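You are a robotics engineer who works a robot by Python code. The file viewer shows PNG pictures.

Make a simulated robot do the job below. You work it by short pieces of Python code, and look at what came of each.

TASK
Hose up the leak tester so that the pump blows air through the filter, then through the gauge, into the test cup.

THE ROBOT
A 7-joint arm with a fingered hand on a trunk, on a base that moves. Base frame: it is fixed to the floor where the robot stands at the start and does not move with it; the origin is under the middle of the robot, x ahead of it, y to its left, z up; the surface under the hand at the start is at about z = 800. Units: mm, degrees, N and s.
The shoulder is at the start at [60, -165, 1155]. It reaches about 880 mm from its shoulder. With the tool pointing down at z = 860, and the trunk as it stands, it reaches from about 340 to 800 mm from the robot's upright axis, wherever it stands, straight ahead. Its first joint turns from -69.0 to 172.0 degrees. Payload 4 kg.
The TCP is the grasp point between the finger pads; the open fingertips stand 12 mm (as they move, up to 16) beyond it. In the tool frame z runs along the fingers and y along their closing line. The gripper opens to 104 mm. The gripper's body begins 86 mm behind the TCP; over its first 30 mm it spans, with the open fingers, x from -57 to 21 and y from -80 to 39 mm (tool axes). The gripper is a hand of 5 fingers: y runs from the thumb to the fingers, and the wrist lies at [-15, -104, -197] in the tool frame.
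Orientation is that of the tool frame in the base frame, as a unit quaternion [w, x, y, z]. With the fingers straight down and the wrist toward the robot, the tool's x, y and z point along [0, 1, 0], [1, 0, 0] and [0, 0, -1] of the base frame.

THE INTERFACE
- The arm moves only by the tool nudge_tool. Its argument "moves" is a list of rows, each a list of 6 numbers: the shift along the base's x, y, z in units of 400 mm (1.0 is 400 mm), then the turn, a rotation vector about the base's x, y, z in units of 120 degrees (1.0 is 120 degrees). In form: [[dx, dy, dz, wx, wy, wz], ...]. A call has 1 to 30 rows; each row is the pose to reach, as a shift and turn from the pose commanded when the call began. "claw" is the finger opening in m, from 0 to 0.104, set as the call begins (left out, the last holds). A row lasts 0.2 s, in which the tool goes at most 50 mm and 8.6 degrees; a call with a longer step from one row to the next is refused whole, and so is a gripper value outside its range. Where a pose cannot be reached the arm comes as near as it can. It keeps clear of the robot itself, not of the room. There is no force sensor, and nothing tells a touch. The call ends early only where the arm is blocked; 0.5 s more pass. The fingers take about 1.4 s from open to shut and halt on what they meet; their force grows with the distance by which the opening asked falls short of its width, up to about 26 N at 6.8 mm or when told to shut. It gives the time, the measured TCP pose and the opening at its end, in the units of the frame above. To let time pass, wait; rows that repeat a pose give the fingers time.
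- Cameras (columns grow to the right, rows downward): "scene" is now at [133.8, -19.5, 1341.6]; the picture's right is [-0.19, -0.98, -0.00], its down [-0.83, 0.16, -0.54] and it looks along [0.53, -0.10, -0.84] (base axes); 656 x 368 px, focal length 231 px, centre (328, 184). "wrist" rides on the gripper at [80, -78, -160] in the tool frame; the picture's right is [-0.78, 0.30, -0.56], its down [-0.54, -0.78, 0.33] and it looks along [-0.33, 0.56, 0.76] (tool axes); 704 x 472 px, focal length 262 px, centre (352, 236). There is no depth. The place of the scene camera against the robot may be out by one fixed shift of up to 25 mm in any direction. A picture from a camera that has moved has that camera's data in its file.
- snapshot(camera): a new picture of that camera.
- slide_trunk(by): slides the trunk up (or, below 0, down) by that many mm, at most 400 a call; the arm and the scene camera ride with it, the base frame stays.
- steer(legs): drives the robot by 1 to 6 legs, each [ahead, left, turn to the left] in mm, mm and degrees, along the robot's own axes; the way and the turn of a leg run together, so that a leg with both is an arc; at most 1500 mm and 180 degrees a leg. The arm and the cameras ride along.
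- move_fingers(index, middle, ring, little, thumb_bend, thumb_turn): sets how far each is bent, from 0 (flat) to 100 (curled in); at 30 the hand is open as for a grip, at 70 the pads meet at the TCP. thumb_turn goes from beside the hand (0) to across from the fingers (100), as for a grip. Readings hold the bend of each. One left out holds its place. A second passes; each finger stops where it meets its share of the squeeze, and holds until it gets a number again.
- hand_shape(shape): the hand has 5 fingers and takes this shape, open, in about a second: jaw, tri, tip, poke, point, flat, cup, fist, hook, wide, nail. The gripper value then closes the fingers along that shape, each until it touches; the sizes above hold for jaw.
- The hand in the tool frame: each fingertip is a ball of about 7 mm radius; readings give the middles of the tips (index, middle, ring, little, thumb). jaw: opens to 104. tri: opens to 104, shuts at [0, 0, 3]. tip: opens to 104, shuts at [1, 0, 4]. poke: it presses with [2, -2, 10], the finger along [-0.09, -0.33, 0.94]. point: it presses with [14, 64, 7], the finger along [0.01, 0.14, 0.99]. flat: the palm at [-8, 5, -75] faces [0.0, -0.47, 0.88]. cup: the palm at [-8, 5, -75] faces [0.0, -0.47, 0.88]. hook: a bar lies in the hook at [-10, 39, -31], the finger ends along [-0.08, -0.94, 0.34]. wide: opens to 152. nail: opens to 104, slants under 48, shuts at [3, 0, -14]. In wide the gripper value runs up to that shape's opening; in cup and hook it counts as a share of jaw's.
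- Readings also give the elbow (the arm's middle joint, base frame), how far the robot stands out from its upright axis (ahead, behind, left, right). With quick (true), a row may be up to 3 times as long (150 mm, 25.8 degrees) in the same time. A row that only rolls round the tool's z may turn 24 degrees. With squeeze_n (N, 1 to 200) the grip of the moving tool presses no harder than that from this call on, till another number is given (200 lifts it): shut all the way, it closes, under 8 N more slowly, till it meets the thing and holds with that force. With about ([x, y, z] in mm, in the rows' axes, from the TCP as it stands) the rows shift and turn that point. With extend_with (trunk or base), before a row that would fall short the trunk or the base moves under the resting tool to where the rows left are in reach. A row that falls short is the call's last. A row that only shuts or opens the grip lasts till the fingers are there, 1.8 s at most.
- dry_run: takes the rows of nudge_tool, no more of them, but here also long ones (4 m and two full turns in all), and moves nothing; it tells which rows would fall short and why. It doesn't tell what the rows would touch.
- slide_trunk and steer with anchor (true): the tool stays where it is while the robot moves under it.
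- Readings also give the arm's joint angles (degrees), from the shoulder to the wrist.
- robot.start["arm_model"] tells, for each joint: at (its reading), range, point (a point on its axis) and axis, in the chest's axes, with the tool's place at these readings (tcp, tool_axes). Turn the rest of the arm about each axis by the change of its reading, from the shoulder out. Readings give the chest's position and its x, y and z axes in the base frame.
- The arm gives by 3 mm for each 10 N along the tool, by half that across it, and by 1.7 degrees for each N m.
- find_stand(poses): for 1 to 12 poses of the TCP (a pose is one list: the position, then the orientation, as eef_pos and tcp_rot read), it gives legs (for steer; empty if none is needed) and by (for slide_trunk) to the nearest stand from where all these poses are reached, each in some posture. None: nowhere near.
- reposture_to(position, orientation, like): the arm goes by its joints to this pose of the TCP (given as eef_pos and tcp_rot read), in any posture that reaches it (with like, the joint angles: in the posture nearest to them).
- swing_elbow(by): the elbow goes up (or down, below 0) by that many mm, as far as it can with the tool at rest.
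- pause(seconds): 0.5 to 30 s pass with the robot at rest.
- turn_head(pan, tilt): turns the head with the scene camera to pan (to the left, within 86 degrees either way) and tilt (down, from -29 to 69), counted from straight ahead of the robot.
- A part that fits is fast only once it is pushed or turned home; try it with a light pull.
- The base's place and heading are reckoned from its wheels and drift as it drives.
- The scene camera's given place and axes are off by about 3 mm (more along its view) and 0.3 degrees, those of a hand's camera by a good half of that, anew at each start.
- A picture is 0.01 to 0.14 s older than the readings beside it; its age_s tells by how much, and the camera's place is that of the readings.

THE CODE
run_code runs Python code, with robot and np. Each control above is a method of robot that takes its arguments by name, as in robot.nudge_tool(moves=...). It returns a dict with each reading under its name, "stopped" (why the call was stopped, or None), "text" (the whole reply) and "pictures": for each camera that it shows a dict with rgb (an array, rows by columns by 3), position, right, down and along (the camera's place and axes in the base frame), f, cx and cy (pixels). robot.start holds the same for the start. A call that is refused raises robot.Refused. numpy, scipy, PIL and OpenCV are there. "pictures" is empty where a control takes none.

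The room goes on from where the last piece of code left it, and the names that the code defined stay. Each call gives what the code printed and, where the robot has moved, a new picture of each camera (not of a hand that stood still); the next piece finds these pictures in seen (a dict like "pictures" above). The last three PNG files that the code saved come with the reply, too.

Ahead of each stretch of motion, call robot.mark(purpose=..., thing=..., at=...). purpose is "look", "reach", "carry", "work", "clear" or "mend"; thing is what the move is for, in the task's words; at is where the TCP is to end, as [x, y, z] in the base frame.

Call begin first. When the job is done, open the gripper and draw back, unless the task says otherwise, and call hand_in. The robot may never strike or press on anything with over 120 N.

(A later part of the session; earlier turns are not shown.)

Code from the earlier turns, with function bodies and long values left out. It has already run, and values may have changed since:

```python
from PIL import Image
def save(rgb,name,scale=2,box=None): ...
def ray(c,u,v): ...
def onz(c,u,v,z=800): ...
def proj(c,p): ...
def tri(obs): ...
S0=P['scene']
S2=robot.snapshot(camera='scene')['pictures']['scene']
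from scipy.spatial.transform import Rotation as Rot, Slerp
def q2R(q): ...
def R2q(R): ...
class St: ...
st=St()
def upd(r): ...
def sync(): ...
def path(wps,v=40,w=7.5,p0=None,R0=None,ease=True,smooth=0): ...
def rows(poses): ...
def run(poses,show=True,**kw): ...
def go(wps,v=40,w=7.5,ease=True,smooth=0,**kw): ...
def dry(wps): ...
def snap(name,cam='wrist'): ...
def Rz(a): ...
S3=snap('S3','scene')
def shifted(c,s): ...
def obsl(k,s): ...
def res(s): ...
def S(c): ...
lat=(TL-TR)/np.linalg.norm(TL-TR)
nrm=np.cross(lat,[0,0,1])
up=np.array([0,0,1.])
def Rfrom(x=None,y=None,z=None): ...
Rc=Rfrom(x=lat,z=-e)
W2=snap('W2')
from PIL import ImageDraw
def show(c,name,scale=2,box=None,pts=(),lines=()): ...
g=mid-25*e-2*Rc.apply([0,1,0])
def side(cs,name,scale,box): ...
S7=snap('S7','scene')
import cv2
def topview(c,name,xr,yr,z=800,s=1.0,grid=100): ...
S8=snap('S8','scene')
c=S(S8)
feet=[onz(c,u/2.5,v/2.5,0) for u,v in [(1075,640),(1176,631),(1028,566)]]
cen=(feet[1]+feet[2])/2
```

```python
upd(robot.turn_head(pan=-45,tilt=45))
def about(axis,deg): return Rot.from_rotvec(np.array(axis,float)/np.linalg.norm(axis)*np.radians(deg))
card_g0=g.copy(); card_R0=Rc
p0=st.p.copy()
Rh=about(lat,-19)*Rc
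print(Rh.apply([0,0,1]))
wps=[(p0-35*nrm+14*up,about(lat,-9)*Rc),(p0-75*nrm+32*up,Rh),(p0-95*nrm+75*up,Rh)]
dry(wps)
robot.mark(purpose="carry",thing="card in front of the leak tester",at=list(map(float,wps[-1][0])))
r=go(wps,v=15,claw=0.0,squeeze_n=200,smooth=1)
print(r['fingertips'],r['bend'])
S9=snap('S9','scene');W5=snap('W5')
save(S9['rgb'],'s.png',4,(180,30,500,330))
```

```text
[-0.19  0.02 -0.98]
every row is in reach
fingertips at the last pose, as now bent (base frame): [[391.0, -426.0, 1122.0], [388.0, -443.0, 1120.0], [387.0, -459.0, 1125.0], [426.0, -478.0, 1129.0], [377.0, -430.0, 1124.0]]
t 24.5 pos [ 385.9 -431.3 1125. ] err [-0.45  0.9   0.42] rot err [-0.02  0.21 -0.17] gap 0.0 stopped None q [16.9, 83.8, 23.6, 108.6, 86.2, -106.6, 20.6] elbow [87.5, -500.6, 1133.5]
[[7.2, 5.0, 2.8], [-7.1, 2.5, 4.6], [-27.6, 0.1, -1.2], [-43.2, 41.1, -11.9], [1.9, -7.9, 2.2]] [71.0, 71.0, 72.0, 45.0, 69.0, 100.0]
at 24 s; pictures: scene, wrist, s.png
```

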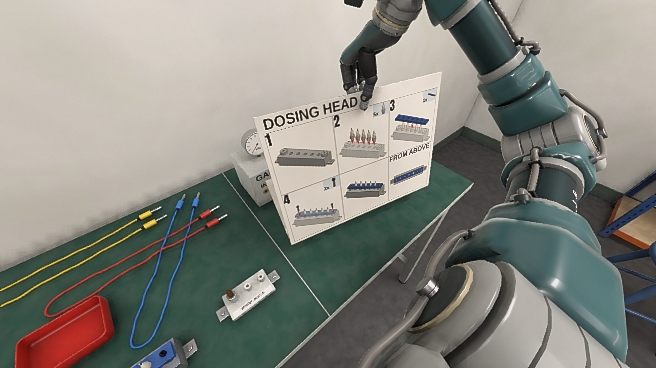

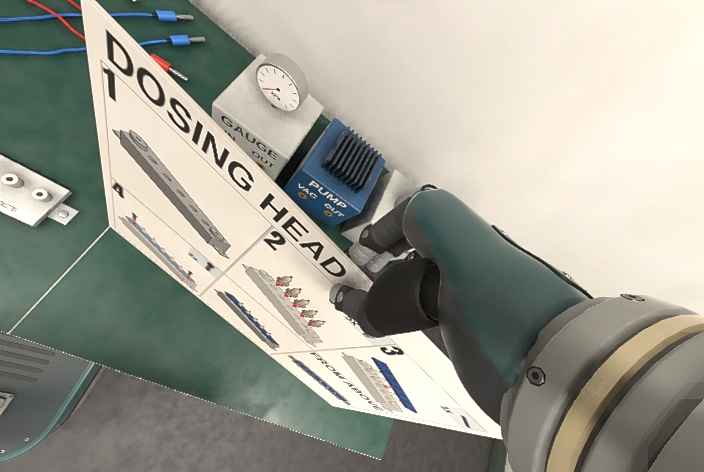

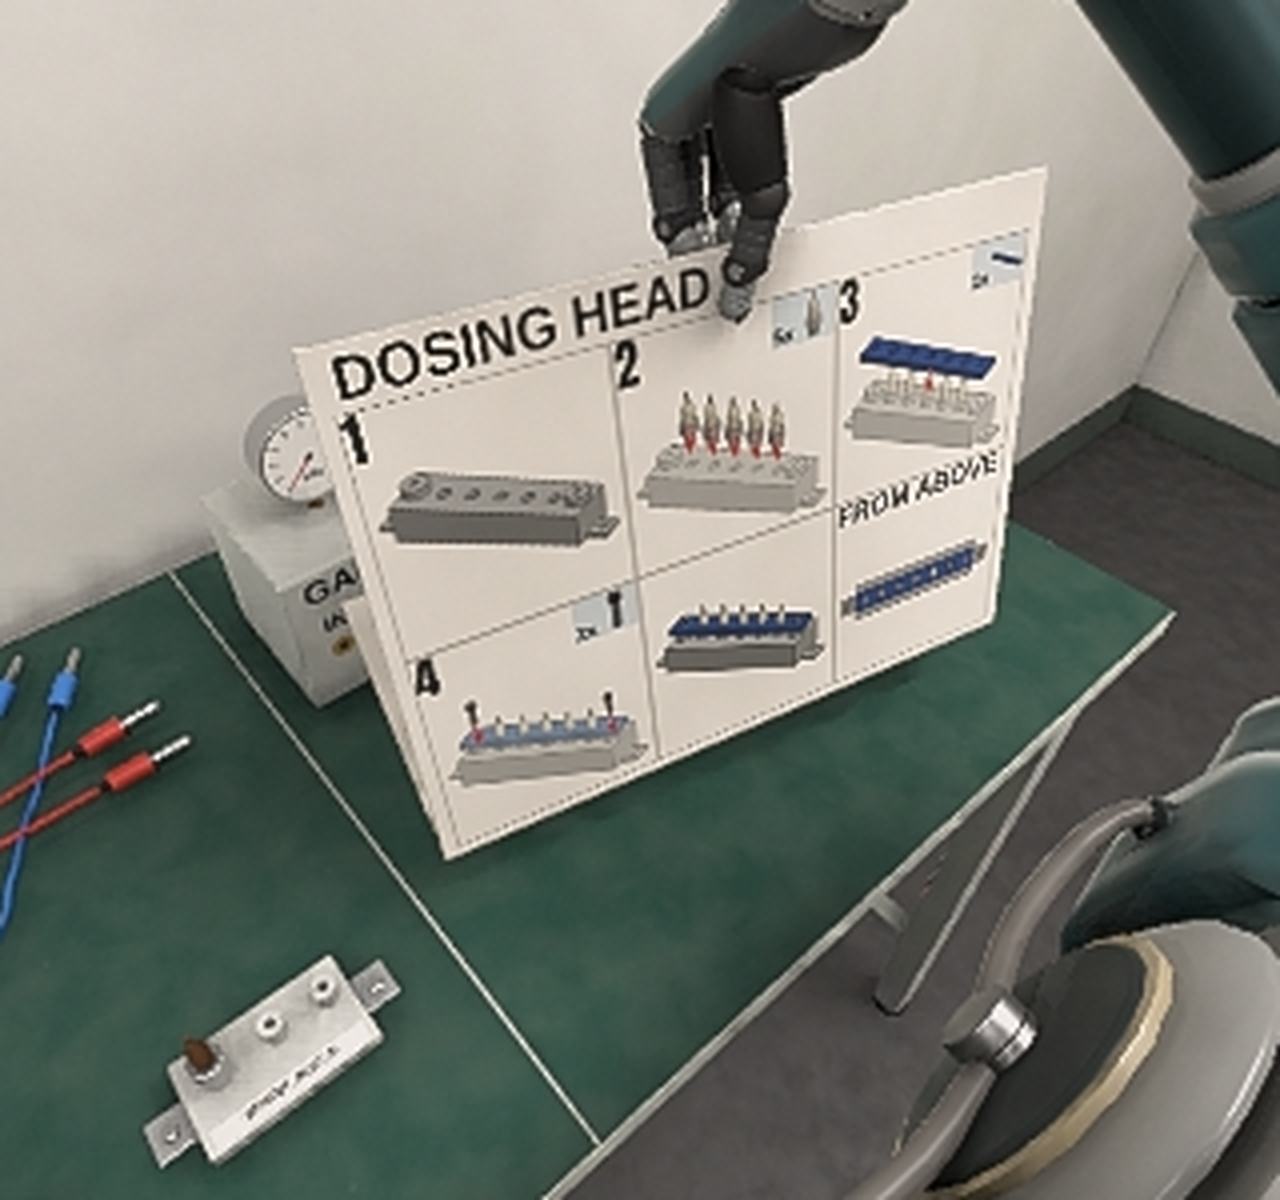

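```python
c=S(S9)
f4=lambda u,v:(180+u/4,30+v/4)
cBL,e1=tri([(c,*f4(447,858)),(W5,109,227)]);cBR,e2=tri([(c,*f4(995,621)),(W5,331,406)]);cTR,e3=tri([(c,*f4(1047,169)),(W5,501,439)])
print(cBL,e1,cBR,e2,cTR,e3)
cb=(cBL+cBR)/2
print('bottom mid rel. grip',cb-st.mp,np.linalg.norm(cb-st.mp))
robot.mark(purpose="carry",thing="card in front of the leak tester",at=[-650,-1390,720])
r=robot.steer(legs=[[-130,-260,-25]]);upd(r);print(r['text'])
```

```text
[ 380.25 -211.72  855.34] [array([0.2, 0.1]), array([-0.1, -0.5])] [ 248.34 -609.32  860.76] [array([-0.3,  0.1]), array([0.3, 0.5])] [ 317.76 -603.36 1151.68] [array([-2.8,  2.6]), array([8.2, 8.1])]
bottom mid rel. grip [ -71.6    20.78 -266.95] 277.16622644978736
t: 27.4
eef_pos: [-4.5, -773.7, 1126.0]
tcp_rot: [-0.084, 0.859, 0.503, -0.05]
finger_gap: 0.0
shape: jaw
bend: [71.0, 71.0, 72.0, 45.0, 69.0, 100.0]
fingertips: [[7.2, 5.0, 2.8], [-7.1, 2.5, 4.6], [-26.1, 0.1, -1.0], [-43.2, 41.1, -11.9], [1.9, -7.9, 2.2]]
joint angles: [16.9, 83.8, 23.6, 108.6, 86.2, -106.6, 20.6]
elbow: [-309.0, -721.2, 1132.3]
trunk travel left (down, up): [-650.0, 260.0]
robot x, y, heading: [-182.1, -225.9, -23.9]
stands out: [444.0, 240.0, 240.0, 573.0]
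chest position: [-181.8, -227.9, 1154.8]
chest axes: [[0.9125, -0.409, -0.0013], [0.409, 0.9125, 0.0044], [-0.0006, -0.0046, 1.0]]
head pan, tilt: [-45.0, 45.1]
at 27 s; pictures: scene, wrist
```

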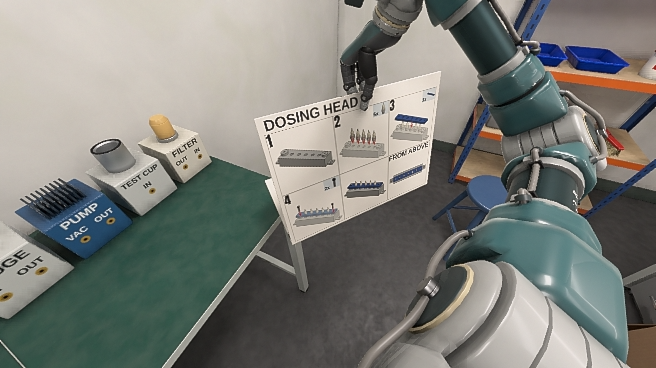

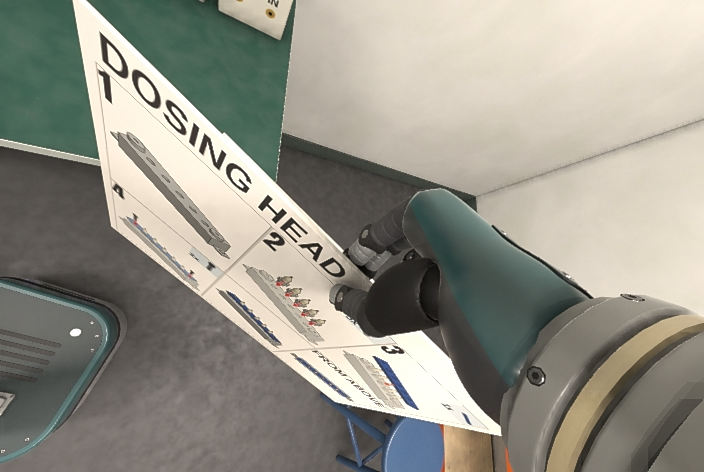

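```python
sync()
S10=snap('S10','scene');W6=snap('W6')
save(S10['rgb'],'s.png',6,(0,100,240,330))
def leg_to(x,y,th):
    x0,y0,t0=st.r['robot x, y, heading']
    d=Rz(-t0).apply([x-x0,y-y0,0]); a=th-t0; ar=np.radians(a)
    k=2*np.sin(ar/2)/ar if abs(ar)>1e-4 else 1
    w=Rz(-a/2).apply(d)/k
    return [float(w[0]),float(w[1]),float(a)]
L=leg_to(-415,-815,-65);print(L)
r=robot.steer(legs=[L]);upd(r);sync();print(r['text'])
S11=snap('S11','scene');W7=snap('W7')
```

```text
[251.6410126626155, -596.3362834541772, -41.1]
t: 32.1
eef_pos: [-631.5, -1348.4, 1126.3]
tcp_rot: [-0.096, 0.979, 0.179, -0.018]
finger_gap: 0.0
shape: jaw
bend: [71.0, 71.0, 72.0, 45.0, 69.0, 100.0]
fingertips: [[7.2, 5.0, 2.8], [-10.9, 1.6, 4.3], [-27.3, 0.0, -1.0], [-43.2, 41.1, -11.9], [1.4, -7.8, 2.5]]
joint angles: [16.9, 83.8, 23.6, 108.8, 86.3, -106.5, 20.7]
elbow: [-831.3, -1108.3, 1128.7]
trunk travel left (down, up): [-650.0, 260.0]
robot x, y, heading: [-414.6, -810.9, -64.0]
stands out: [444.0, 240.0, 240.0, 572.0]
chest position: [-417.9, -816.0, 1154.8]
chest axes: [[0.4372, -0.8993, -0.0013], [0.8993, 0.4372, 0.004], [-0.003, -0.0029, 1.0]]
head pan, tilt: [-45.0, 45.1]
at 32 s; pictures: scene, wrist, s.png
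```

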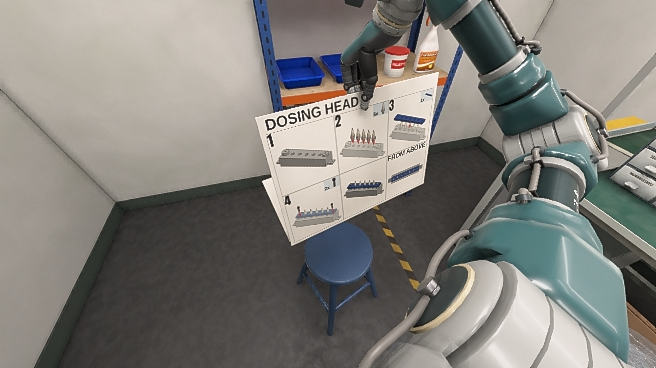

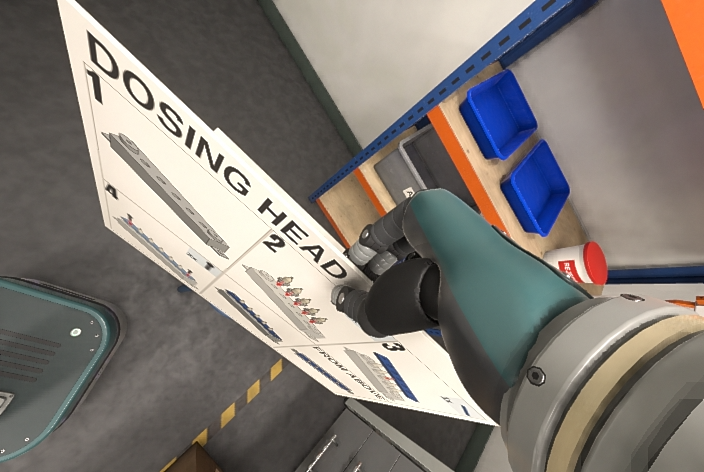

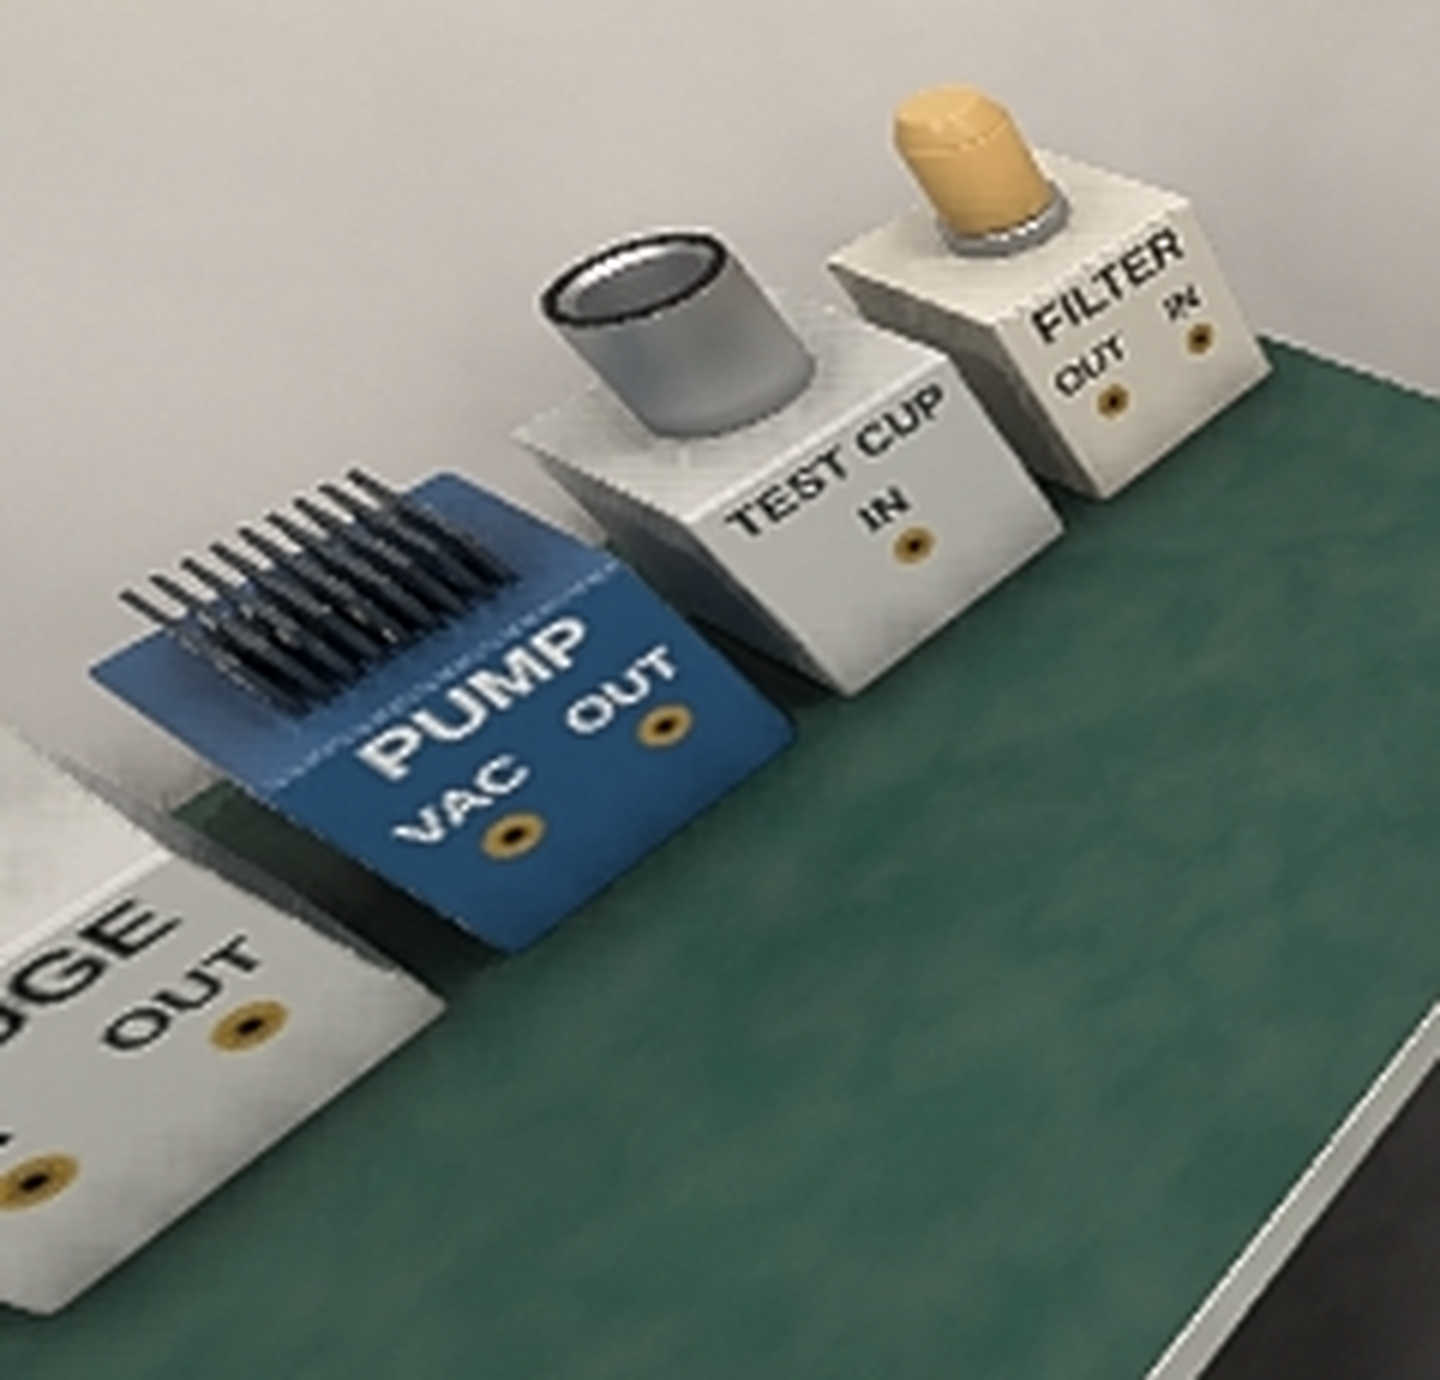

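```python
def circ(cn,r,n=40,a=(1,0,0),b=(0,1,0)):
    t=np.linspace(0,2*np.pi,n+1); P_=[np.array(cn,float)+r*(np.cos(x)*np.array(a)+np.sin(x)*np.array(b)) for x in t]
    return list(zip(P_[:-1],P_[1:]))
p,er=tri([(S(S11),338,252.5),(S(S8),1143/2.5,481/2.5)]);print(p,er)
print([onz(S(S11),u,v,0) for u,v in [(330.5,335),(376,297),(298,285)]])
show(S(S11),'s.png',7,(250,170,420,345),lines=circ(p,145))
show(S(S8),'s0.png',8,(400,160,500,265),lines=circ(p,145))
c=S(S11)
cBL,e1=tri([(c,291.7,246),(W7,104.5,227)]);cBR,e2=tri([(c,424,182.5),(W7,337,396)])
print(cBL,e1,cBR,e2)
```

```text
[ -627.76 -1380.03   459.76] [array([2.8, 0.7]), array([-1.9, -0.8])]
[array([ -525.29, -1209.1 ,     0.  ]), array([ -821.05, -1295.64,     0.  ]), array([ -431.29, -1498.82,     0.  ])]
[ -436.24 -1242.73   854.97] [array([0.1, 0. ]), array([-0.1, -0.1])] [ -853.4  -1320.19   854.63] [array([ 0., -0.]), array([-0.,  0.])]
at 32 s; pictures: s.png, s0.png
```

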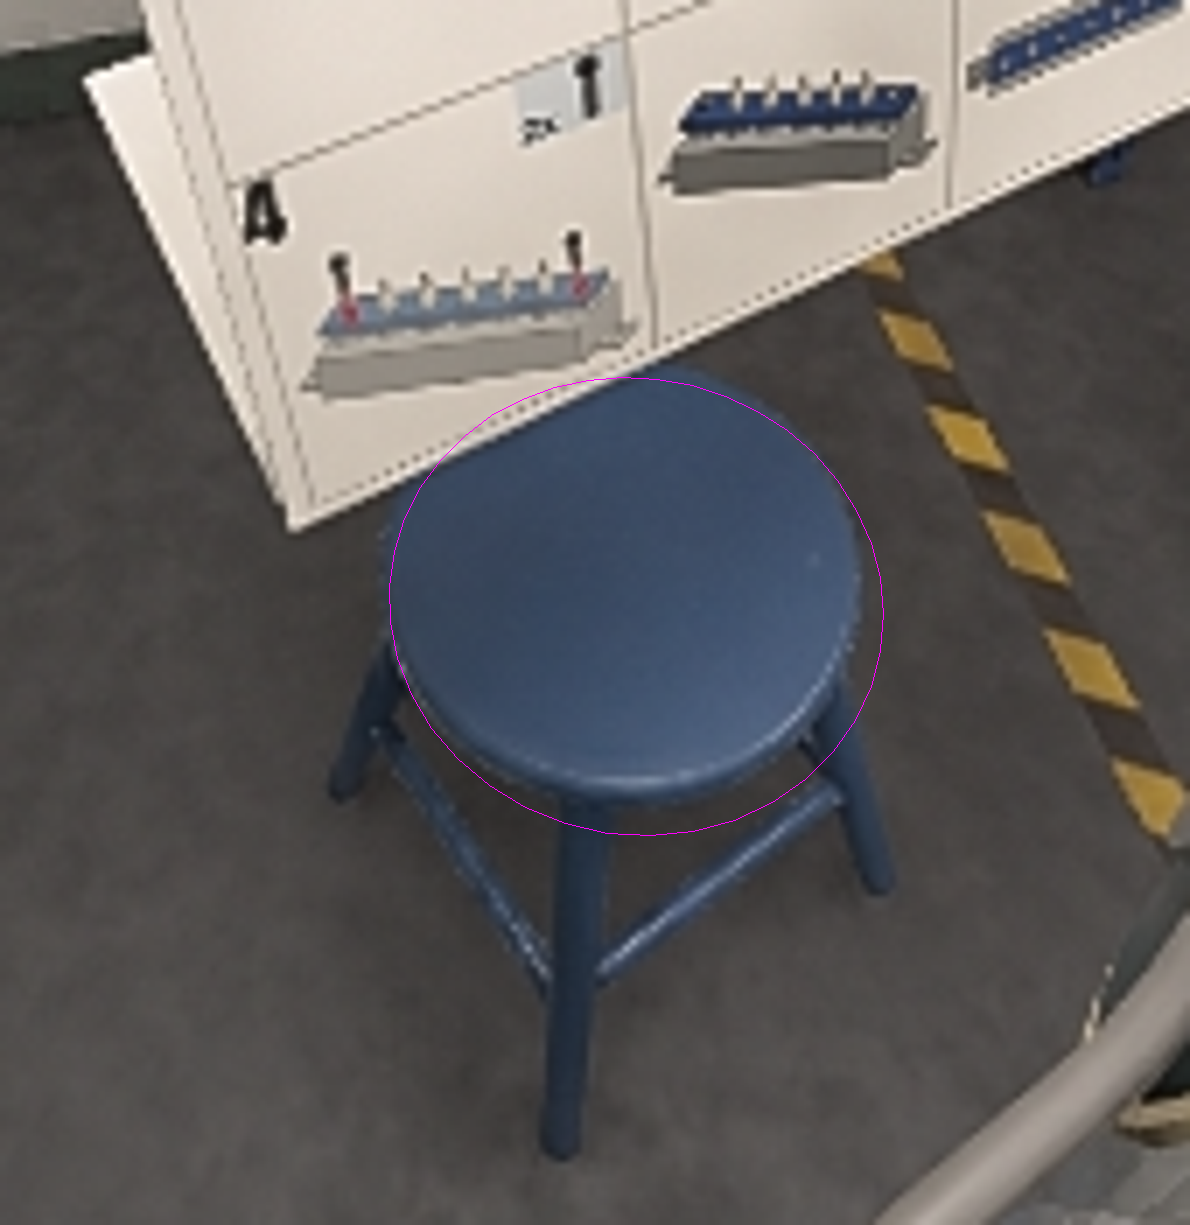

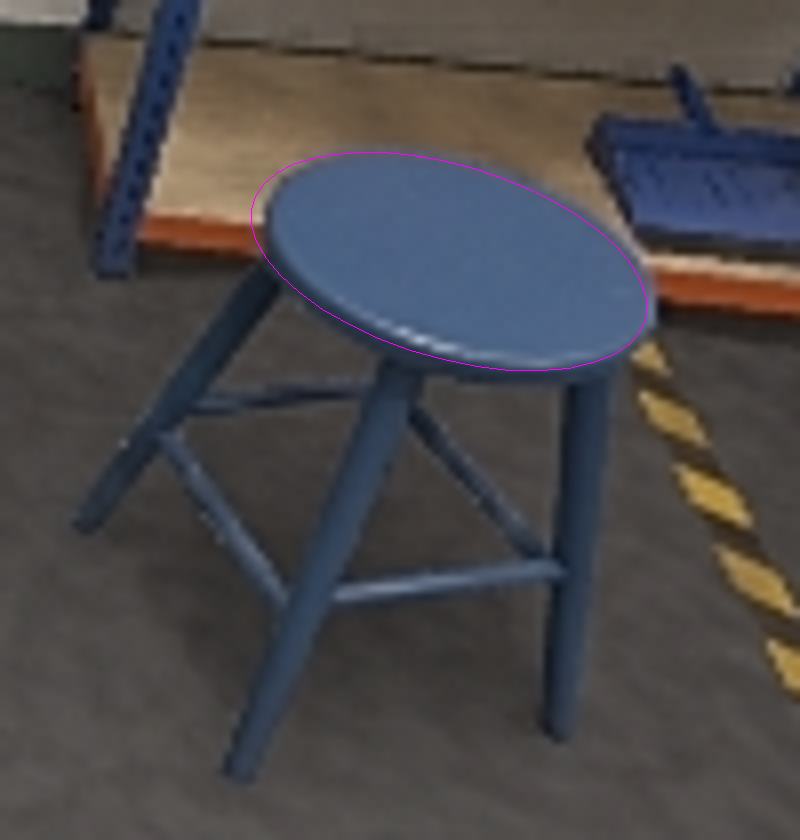

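```python
for z in (430,450,470): print(z,onz(S(S11),338.5,250.5,z))
r=robot.slide_trunk(by=-270);upd(r);sync();print(r['eef_pos'])
S12=snap('S12','scene');W8=snap('W8')
save(S12['rgb'],'s.png',6,(240,160,440,345))
```

```text
430 [ -629.92 -1409.27   430.  ]
450 [ -625.46 -1399.25   450.  ]
470 [ -620.99 -1389.24   470.  ]
[-632.4, -1348.2, 857.2]
at 36 s; pictures: scene, wrist, s.png
```

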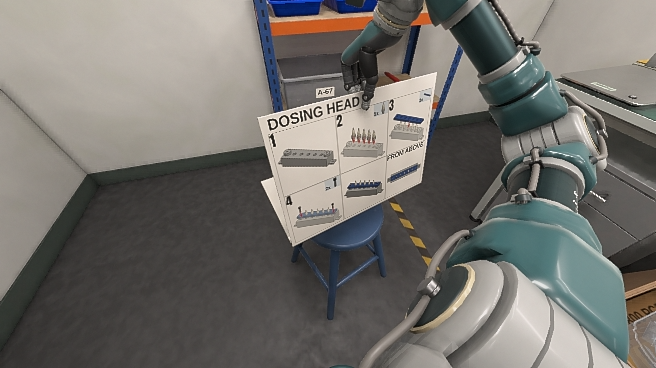

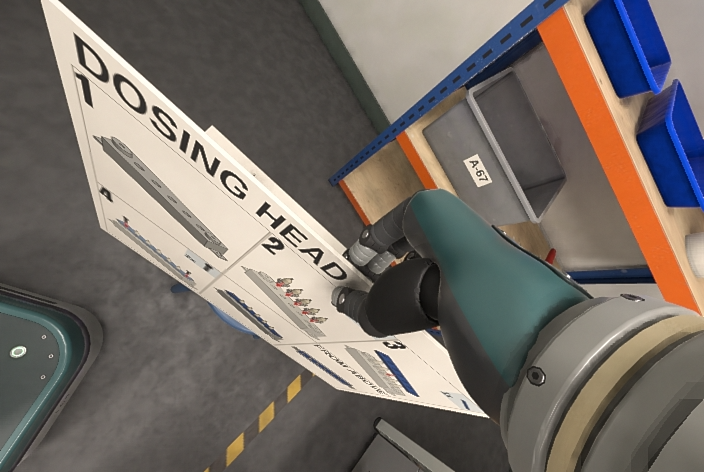

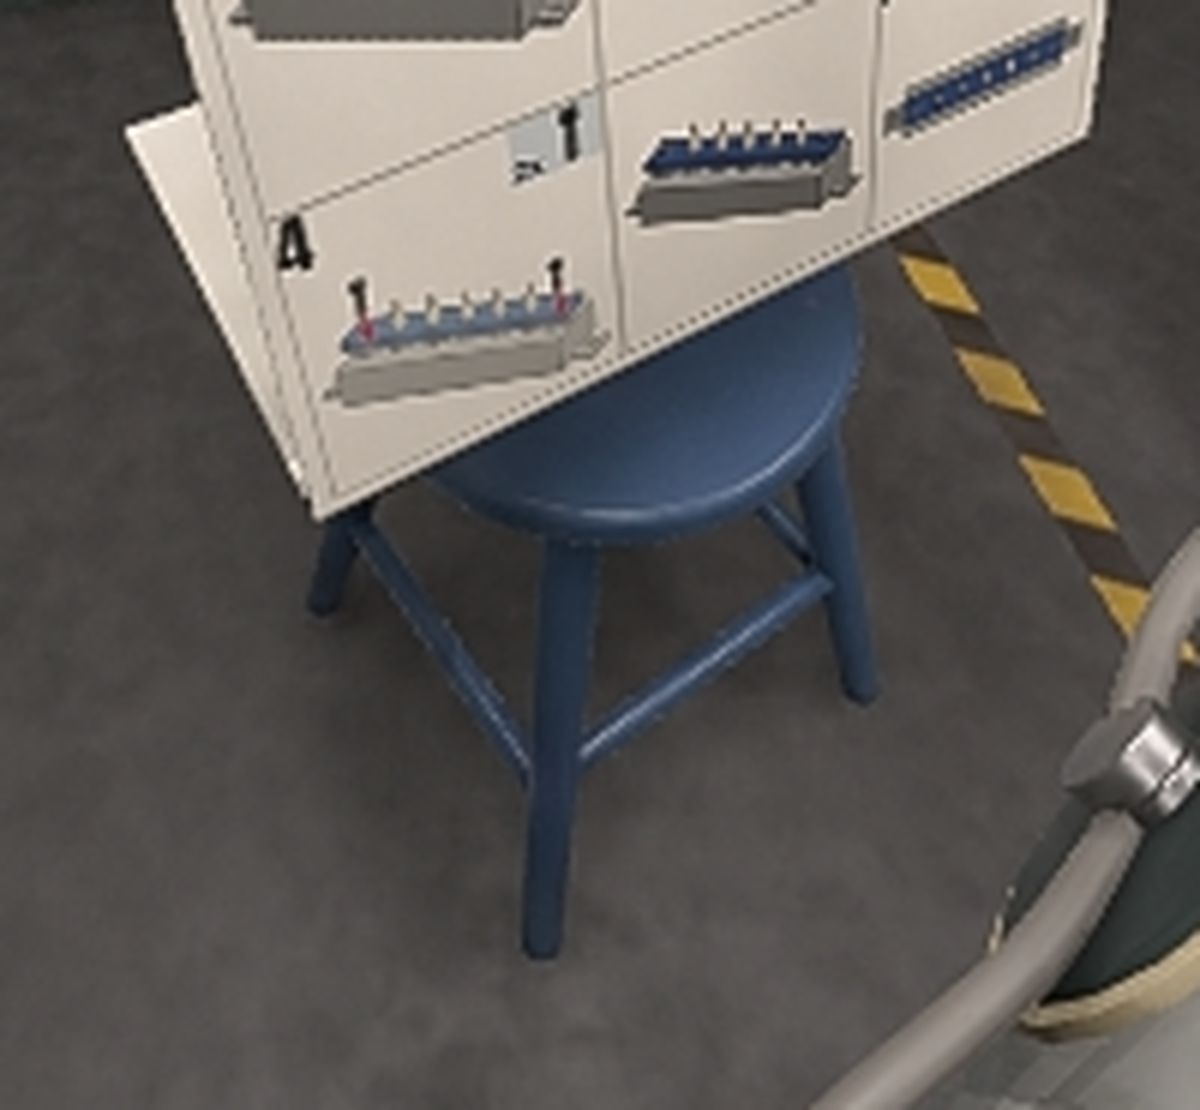

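```python
print(tri([(S(S11),338.6,281.1),(S(S12),342.0,244.6)]))
print(tri([(S(S11),250+812/7,170+560/7),(S(S12),240+808/6,160+302/6)]))
c=S(S12)
cBL,e1=tri([(c,240+318/6,160+521/6),(W8,100.5,228)]);cBR,e2=tri([(c,240+1088/6,160+136/6),(W8,338,389)])
print(cBL,e1,cBR,e2)
cbk,e3=tri([(c,240+125/6,160+130/6),(W8,210,125.5)]);print(cbk,e3)
cb=(cBL+cBR)/2; l2=cBL-cBR;l2[2]=0;l2/=np.linalg.norm(l2);n2=np.cross(l2,up)
print(cb,n2,np.degrees(np.arctan2(n2[1],n2[0])),'grip rel',(st.mp-cb)@n2,(st.mp-cb)@l2,(st.mp-cb)[2],'tool y',st.mR.apply([0,1,0]))
```

```text
(array([ -581.07, -1279.23,   449.29]), [array([0.2, 0. ]), array([-0.3, -0. ])])
(array([ -737.52, -1366.73,   443.87]), [array([-0.2, -0. ]), array([0.2, 0. ])])
[ -436.74 -1239.84   586.07] [array([-0.6, -0.2]), array([0.3, 1.1])] [ -855.88 -1331.46   572.29] [array([-0.2,  0. ]), array([0.1, 0.2])]
[ -398.54 -1420.36   642.96] [array([-0.4, -0.2]), array([0.1, 0.9])]
[ -646.31 -1285.65   579.18] [ 0.21 -0.98  0.  ] -77.66904845128137 grip rel 64.0776261407522 0.2312359705612069 278.01908408773636 tool y [ 0.35 -0.92 -0.19]
at 36 s; pictures: none, as the robot has not moved
```

```python
seat=np.array([-625,-1399,448.])
piv=seat-88*n2
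rel=64*n2+274*up
R1=st.R
wps=[(piv+rel+30*up,R1),(piv+rel,R1)]
poses=path(wps,v=30)
for a in (2,5,8.5,12,15,17,18):
    Q=about(l2,a); poses.append((piv+Q.apply(rel),Q*R1))
print(poses[-1][0])
print(robot.dry_run(moves=rows(poses))['text'])
robot.mark(purpose="carry",thing="card, onto the stool",at=list(map(float,poses[-1][0])))
r=run(poses)
S13=snap('S13','scene');W9=snap('W9')
save(S13['rgb'],'s.png',5,(240,110,460,345))
c=S(S13)
```

```text
[ -612.71 -1455.21   688.81]
every row is in reach
fingertips at the last pose, as now bent (base frame): [[-606.0, -1455.0, 683.0], [-622.0, -1459.0, 683.0], [-638.0, -1465.0, 687.0], [-638.0, -1509.0, 676.0], [-616.0, -1447.0, 689.0]]
t 38.6 pos [ -613.1 -1453.9   692.6] err [-0.39  1.31  3.79] rot err [0.02 0.22 0.03] gap 0.0 stopped None q [47.9, 61.3, -19.7, 78.8, 64.4, -107.2, 5.7] elbow [-739.7, -1193.1, 787.0]
at 39 s; pictures: scene, wrist, s.png
```

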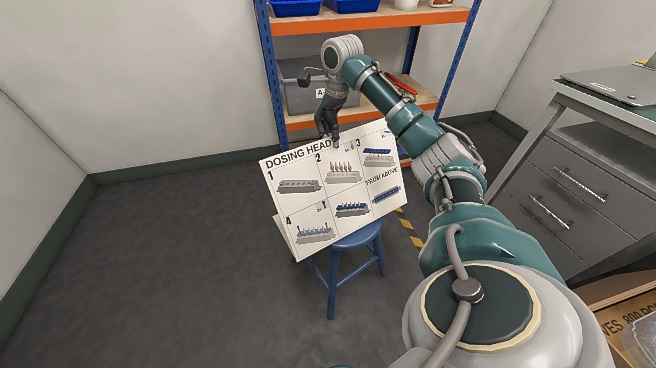

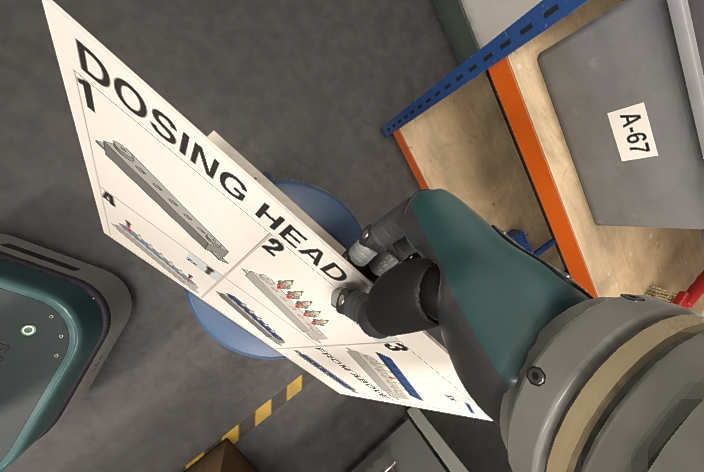

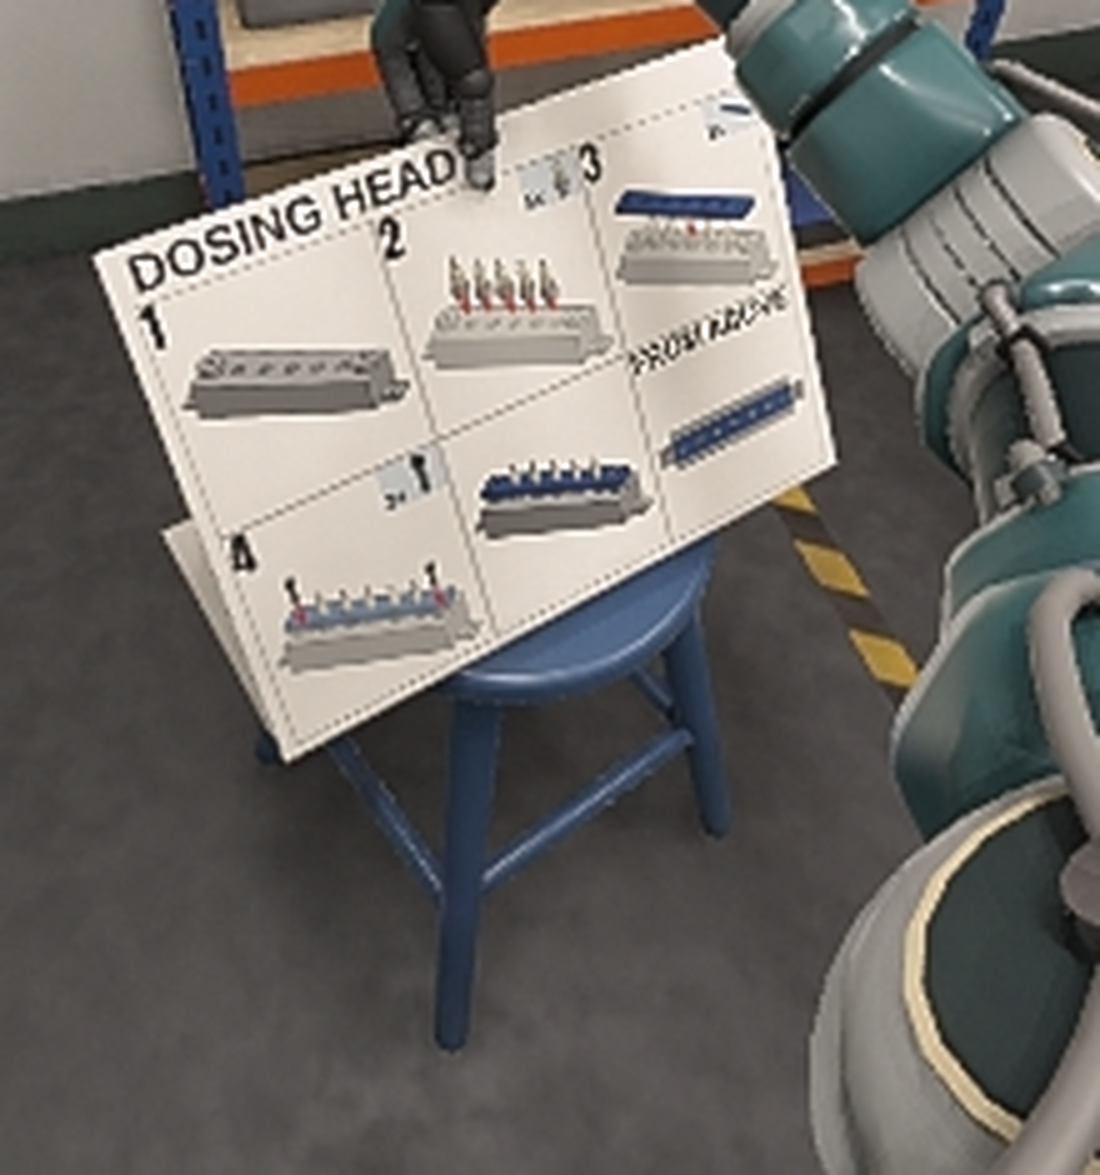

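```python
f5=lambda u,v:(240+u/5,110+v/5)
for nm,a,b in [('BL',(286,762),(104,233)),('BR',(835,463),(337,391)),('back',(162,533),(214,130))]:
    print(nm,tri([(c,*f5(*a)),(W9,*b)]))
print(st.r['fingertips'])
side([W8,W9],'w.png',1.8,(30,0,500,440))
```

```text
BL (array([ -441.18, -1265.21,   454.51]), [array([-0.,  0.]), array([-0., -0.])])
BR (array([ -849.55, -1351.76,   456.28]), [array([-0.6,  0.5]), array([1. , 1.3])])
back (array([ -400.52, -1455.73,   444.5 ]), [array([-0.3, -0. ]), array([0.2, 0.6])])
[[6.0, 3.1, 2.2], [-11.3, 2.4, 4.4], [-26.0, -0.9, -1.2], [-43.2, 41.1, -11.9], [-0.3, -8.9, 2.9]]
at 39 s; pictures: w.png
```

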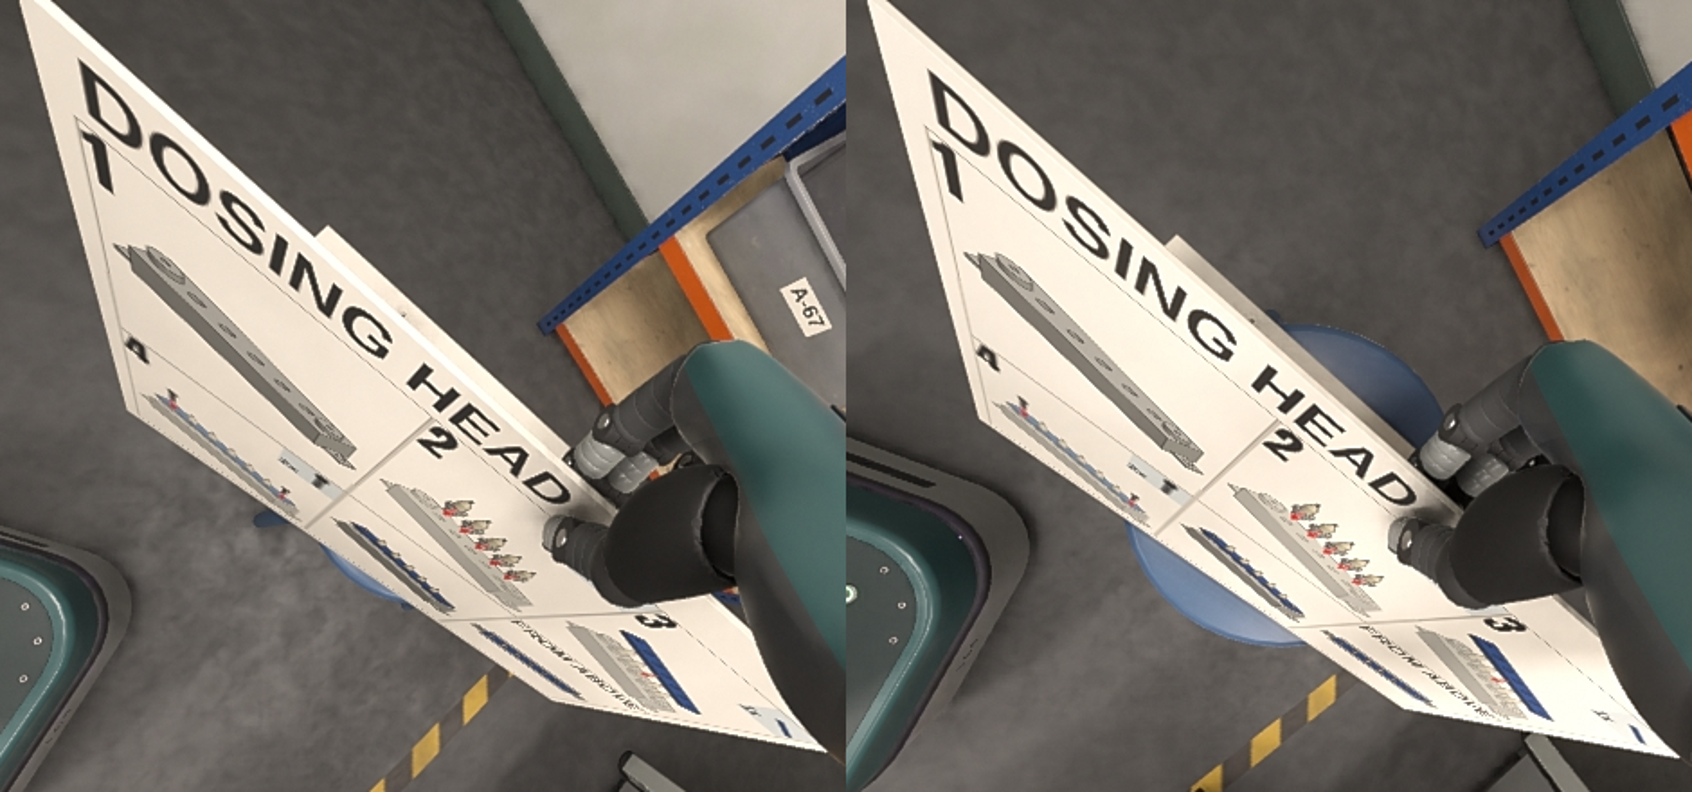

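```python
stool_g=st.mp.copy();stool_R=st.mR;stool_base=list(st.r['robot x, y, heading'])
e2v=0.5*n2+0.866*up
p1=st.p+3*up
robot.mark(purpose="clear",thing="card on the stool",at=list(map(float,p1+70*e2v)))
poses=[(p1,st.R)]*3+path([(p1+70*e2v,st.R)],v=30,p0=p1)
r=run(poses,claw=0.05)
S14=snap('S14','scene');W10=snap('W10')
side([S13,S14],'s.png',3.5,(240,60,460,345))
```

```text
t 40.5 pos [ -604.8 -1488.2   751.6] err [ 0.44  1.2  -0.83] rot err [-0.2   0.15  0.14] gap 50.6 stopped None q [68.3, 58.1, -32.7, 66.7, 63.5, -110.8, 1.9] elbow [-711.3, -1223.7, 831.1]
at 40 s; pictures: scene, wrist, s.png
```

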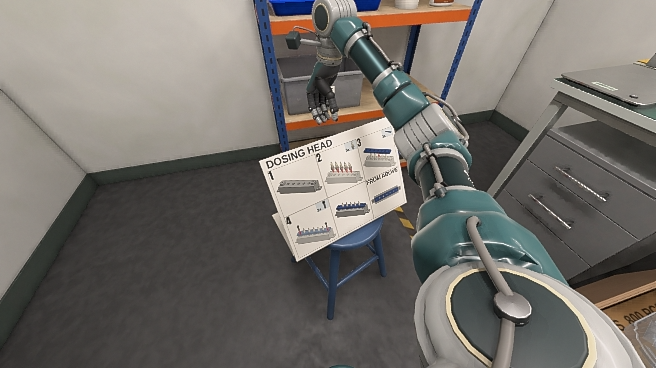

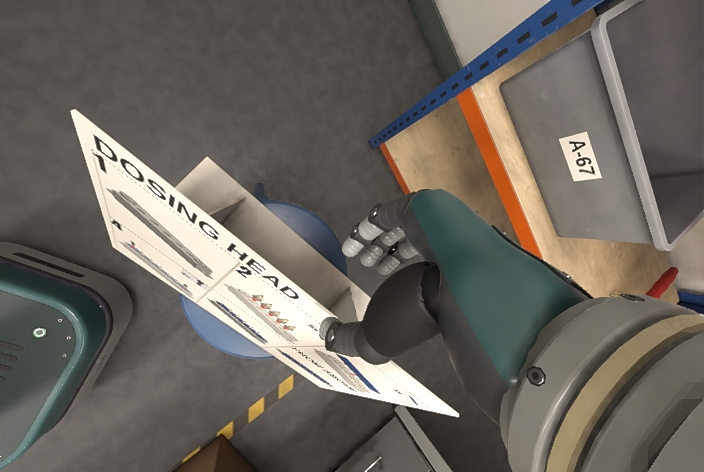

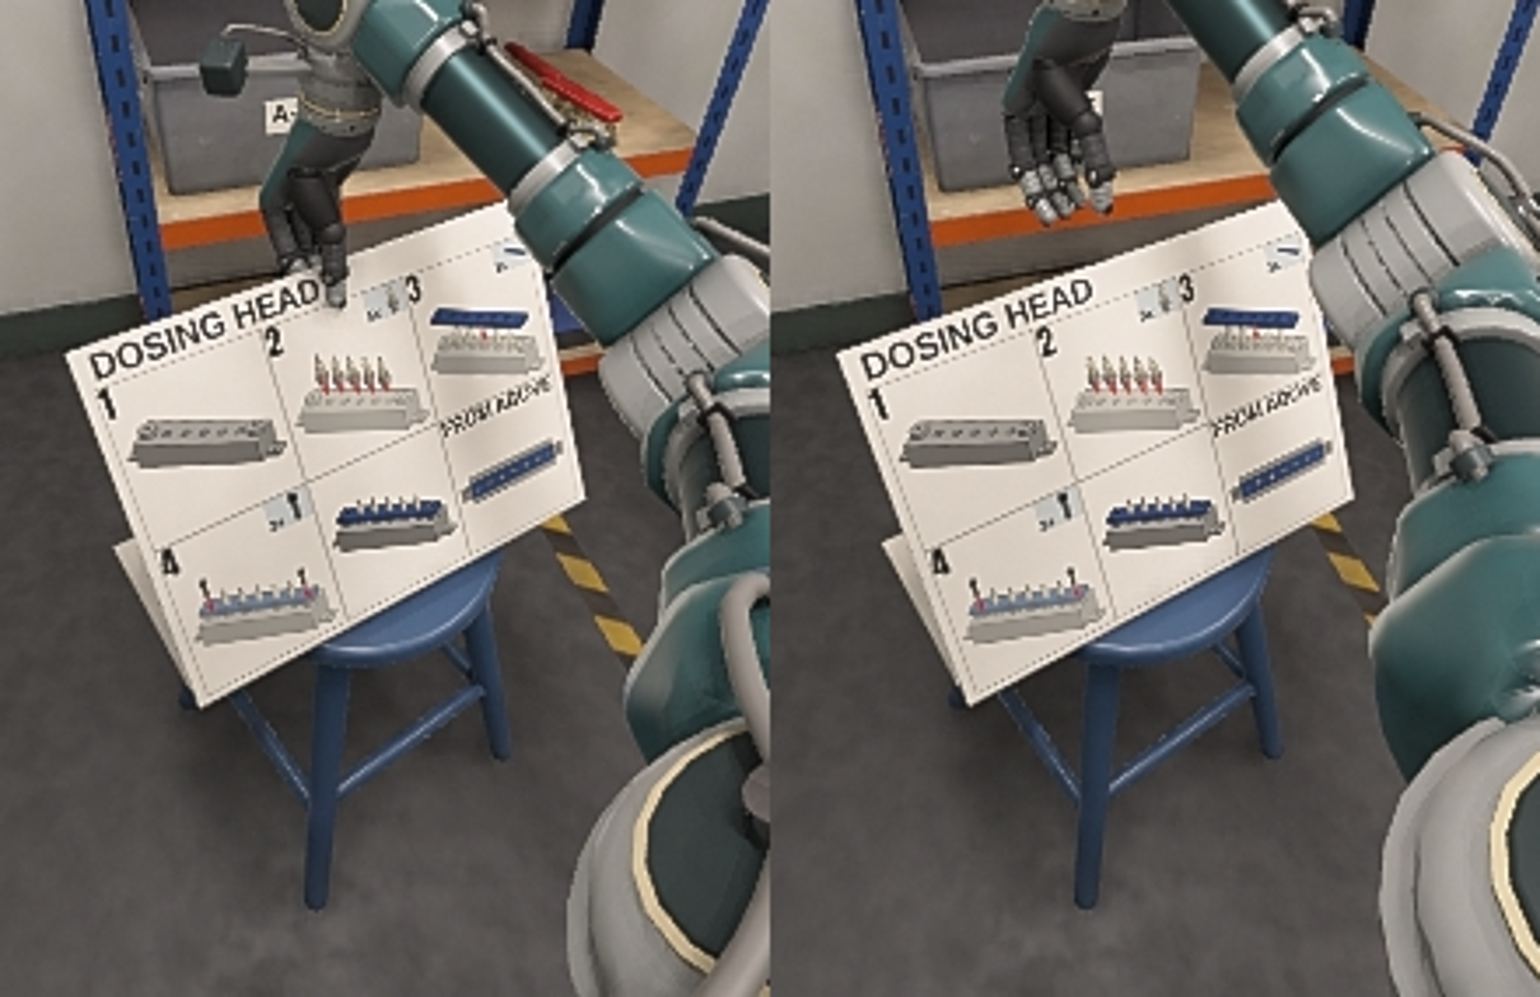

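```python
AM=robot.start['arm_model']
q_at=np.array(AM['at']);qr=np.array(AM['range']);JP=np.array(AM['point']);JA=np.array(AM['axis']);JA/=np.linalg.norm(JA,axis=1)[:,None]
T0p=np.array(AM['tcp']);T0R=Rot.from_matrix(np.array(AM['tool_axes']).T).as_matrix()
def rod(a,t):
    K=np.array([[0,-a[2],a[1]],[a[2],0,-a[0]],[-a[1],a[0],0]]);return np.eye(3)+np.sin(t)*K+(1-np.cos(t))*K@K
def fk(q,full=False):
    R=np.eye(3);t=np.zeros(3);ps=[];ax=[]
    for i in range(7):
        ps.append(R@JP[i]+t);ax.append(R@JA[i])
        Ri=rod(JA[i],np.radians(q[i]-q_at[i]));t=t+R@(JP[i]-Ri@JP[i]);R=R@Ri
    p=R@T0p+t;Rt=R@T0R
    return (p,Rt,np.array(ps),np.array(ax)) if full else (p,Rt)
qm=qr.mean(1);qh=(qr[:,1]-qr[:,0])/2
def ik(p,R,q0,it=60,null=0.15):
    q=np.array(q0,float)
    for k in range(it):
        pp,Rt,ps,ax=fk(q,True)
        er=np.r_[p-pp,200*Rot.from_matrix(R@Rt.T).as_rotvec()]
        J=np.r_[np.cross(ax,pp-ps).T,200*ax.T]*np.pi/180
        Ji=J.T@np.linalg.inv(J@J.T+0.02*np.eye(6))
        dq=Ji@er
        if k<it-8:
            s=(q-qm)/qh; gr=-(s**5)*60*null
            dq+=(np.eye(7)-Ji@J)@gr
        m=np.abs(dq).max()
        if m>15:dq*=15/m
        q=np.clip(q+dq,qr[:,0]+1,qr[:,1]-1)
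    pp,Rt=fk(q)
    return q,np.linalg.norm(np.r_[p-pp,200*Rot.from_matrix(R@Rt.T).as_rotvec()])
def tochest(p,R,base,zc):
    B=Rz(base[2]);return B.inv().apply(np.array(p)-[base[0]+5,base[1]-4,zc]),(B.inv()*R).as_matrix()
def Rplug(psi,tilt,roll=0):
    a=np.array([np.cos(np.radians(psi)),np.sin(np.radians(psi)),0])
    R=Rfrom(x=a,z=-up)
    return about(a,roll)*R*Rot.from_euler('y',tilt,degrees=True)
print(Rplug(0,30).as_matrix())
tasks={'r2':([618,-111,810],-87),'r1':([663,-112,810],-86),'b2':([725,-108,810],-37),'b1':([751,-72,810],-39),'y2':([741,13,810],-65),
'gI':([565,-270,844],-6),'gO':([558,-335,844],-6),'pO':([545,-490,844],-6),'cI':([525,-610,844],-6),'fI':([510,-770,844],-6),'left':([620,-100,810],60)}
rng=np.random.default_rng(0)
def sols(p,R,base,zc,n=12):
    pc,Rc_=tochest(p,R,base,zc);out=[]
    for i in range(n):
        q,e_=ik(pc,Rc_,qm+qh*rng.uniform(-.8,.8,7))
        if e_<2 and not any(np.abs(q-o).max()<25 for o in out): out.append(q)
    return out
np.set_printoptions(precision=1,suppress=True,linewidth=160)
base=(0,-150,-5);zc=1155
for k,(p,psi) in tasks.items():
    print(k)
    for q in sols(p,Rplug(psi,28),base,zc): print('   ',q,'elbow',fk(q,True)[2][3])
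```

```text
[[ 0.87  0.    0.5 ]
 [ 0.   -1.    0.  ]
 [ 0.5   0.   -0.87]]
r2
r1
b2
b1
y2
gI
    [  22.5  -15.4  -20.2   95.1  -52.9 -105.4  102.3] elbow [ 200.7  -65.6 -293.5]
    [ 21.3 -18.6 -17.2  95.1 123.5 102.5 -79.9] elbow [ 192.9  -48.2 -291. ]
gO
    [ 19.5 -15.4 -10.1 101.1 126.   98.6 -87. ] elbow [ 186.5  -68.9 -301. ]
    [  20.3  -11.7  -13.2  101.1  -50.5 -101.8   95.4] elbow [ 192.3  -89.  -304. ]
    [  94.7   24.8 -121.7  101.1 -121.8   94.4    3.3] elbow [ 373.8 -288.5   17.1]
pO
    [  20.6   -8.9   10.7  105.8  136.2   88.4 -103.5] elbow [ 195.8 -113.9 -307.3]
    [ 19.6  -1.    4.2 105.8 -37.8 -93.9  82.8] elbow [ 191.7 -158.  -312.7]
    [  87.5   51.2 -112.4  105.8 -138.2   90.4  -14.6] elbow [ 285.  -415.1  -15.9]
cI
    [ 55.   66.8 -71.3 102.6  28.9 -85.5 141.8] elbow [ 186.  -466.8  -79.8]
    [105.2 -16.4 136.5 102.6 -21.4 -12.7 -47.8] elbow [380.3 -78.6  73.4]
    [  76.4   67.6  -98.3  102.6 -145.4   80.8  -30.6] elbow [ 201.5 -468.4  -35.7]
    [ 21.5   4.1  20.9 102.6 -29.  -85.4  70.3] elbow [ 200.2 -194.2 -307.3]
    [  26.2   -5.7   30.4  102.6  143.6   79.1 -119.5] elbow [ 224.1 -138.5 -296. ]
    [102.3 -19.1 132.3 102.6 146.7  14.6 147.6] elbow [379.6 -64.2  57.2]
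fI
    [ 22.8  27.2  24.   84.   -8.1 -76.8  70.9] elbow [ 191.2 -325.  -267.1]
    [  43.9    2.9   57.    84.   146.3   64.4 -142.3] elbow [ 301.3 -196.  -235.5]
    [ 16.8  53.3  -4.   84.   15.3 -75.   99.8] elbow [ 136.7 -433.9 -188.4]
    [  42.1   73.8  -54.6   84.1 -146.7   64.8  -56.5] elbow [ 140.9 -483.8  -72.4]
    [ 44.4   2.6  57.7  84.  -34.1 -64.1  37.1] elbow [ 303.2 -194.4 -233.7]
    [-61.3 116.8  19.2  84.   49.4 -45.  150.3] elbow [ 206.7 -461.9   61.5]
left
    [ 31.8   1.2 -41.5  89.4  -4.1 -75.6  78.3] elbow [ 250.8 -156.2 -280.3]
    [  70.2   17.   -94.9   89.4 -154.6   67.   -56.5] elbow [ 369.2 -242.1 -112.4]
    [ 59.6  16.6 -80.9  89.4  18.9 -71.1 112.8] elbow [ 345.9 -240.2 -163.9]
at 40 s; pictures: none, as the robot has not moved
```

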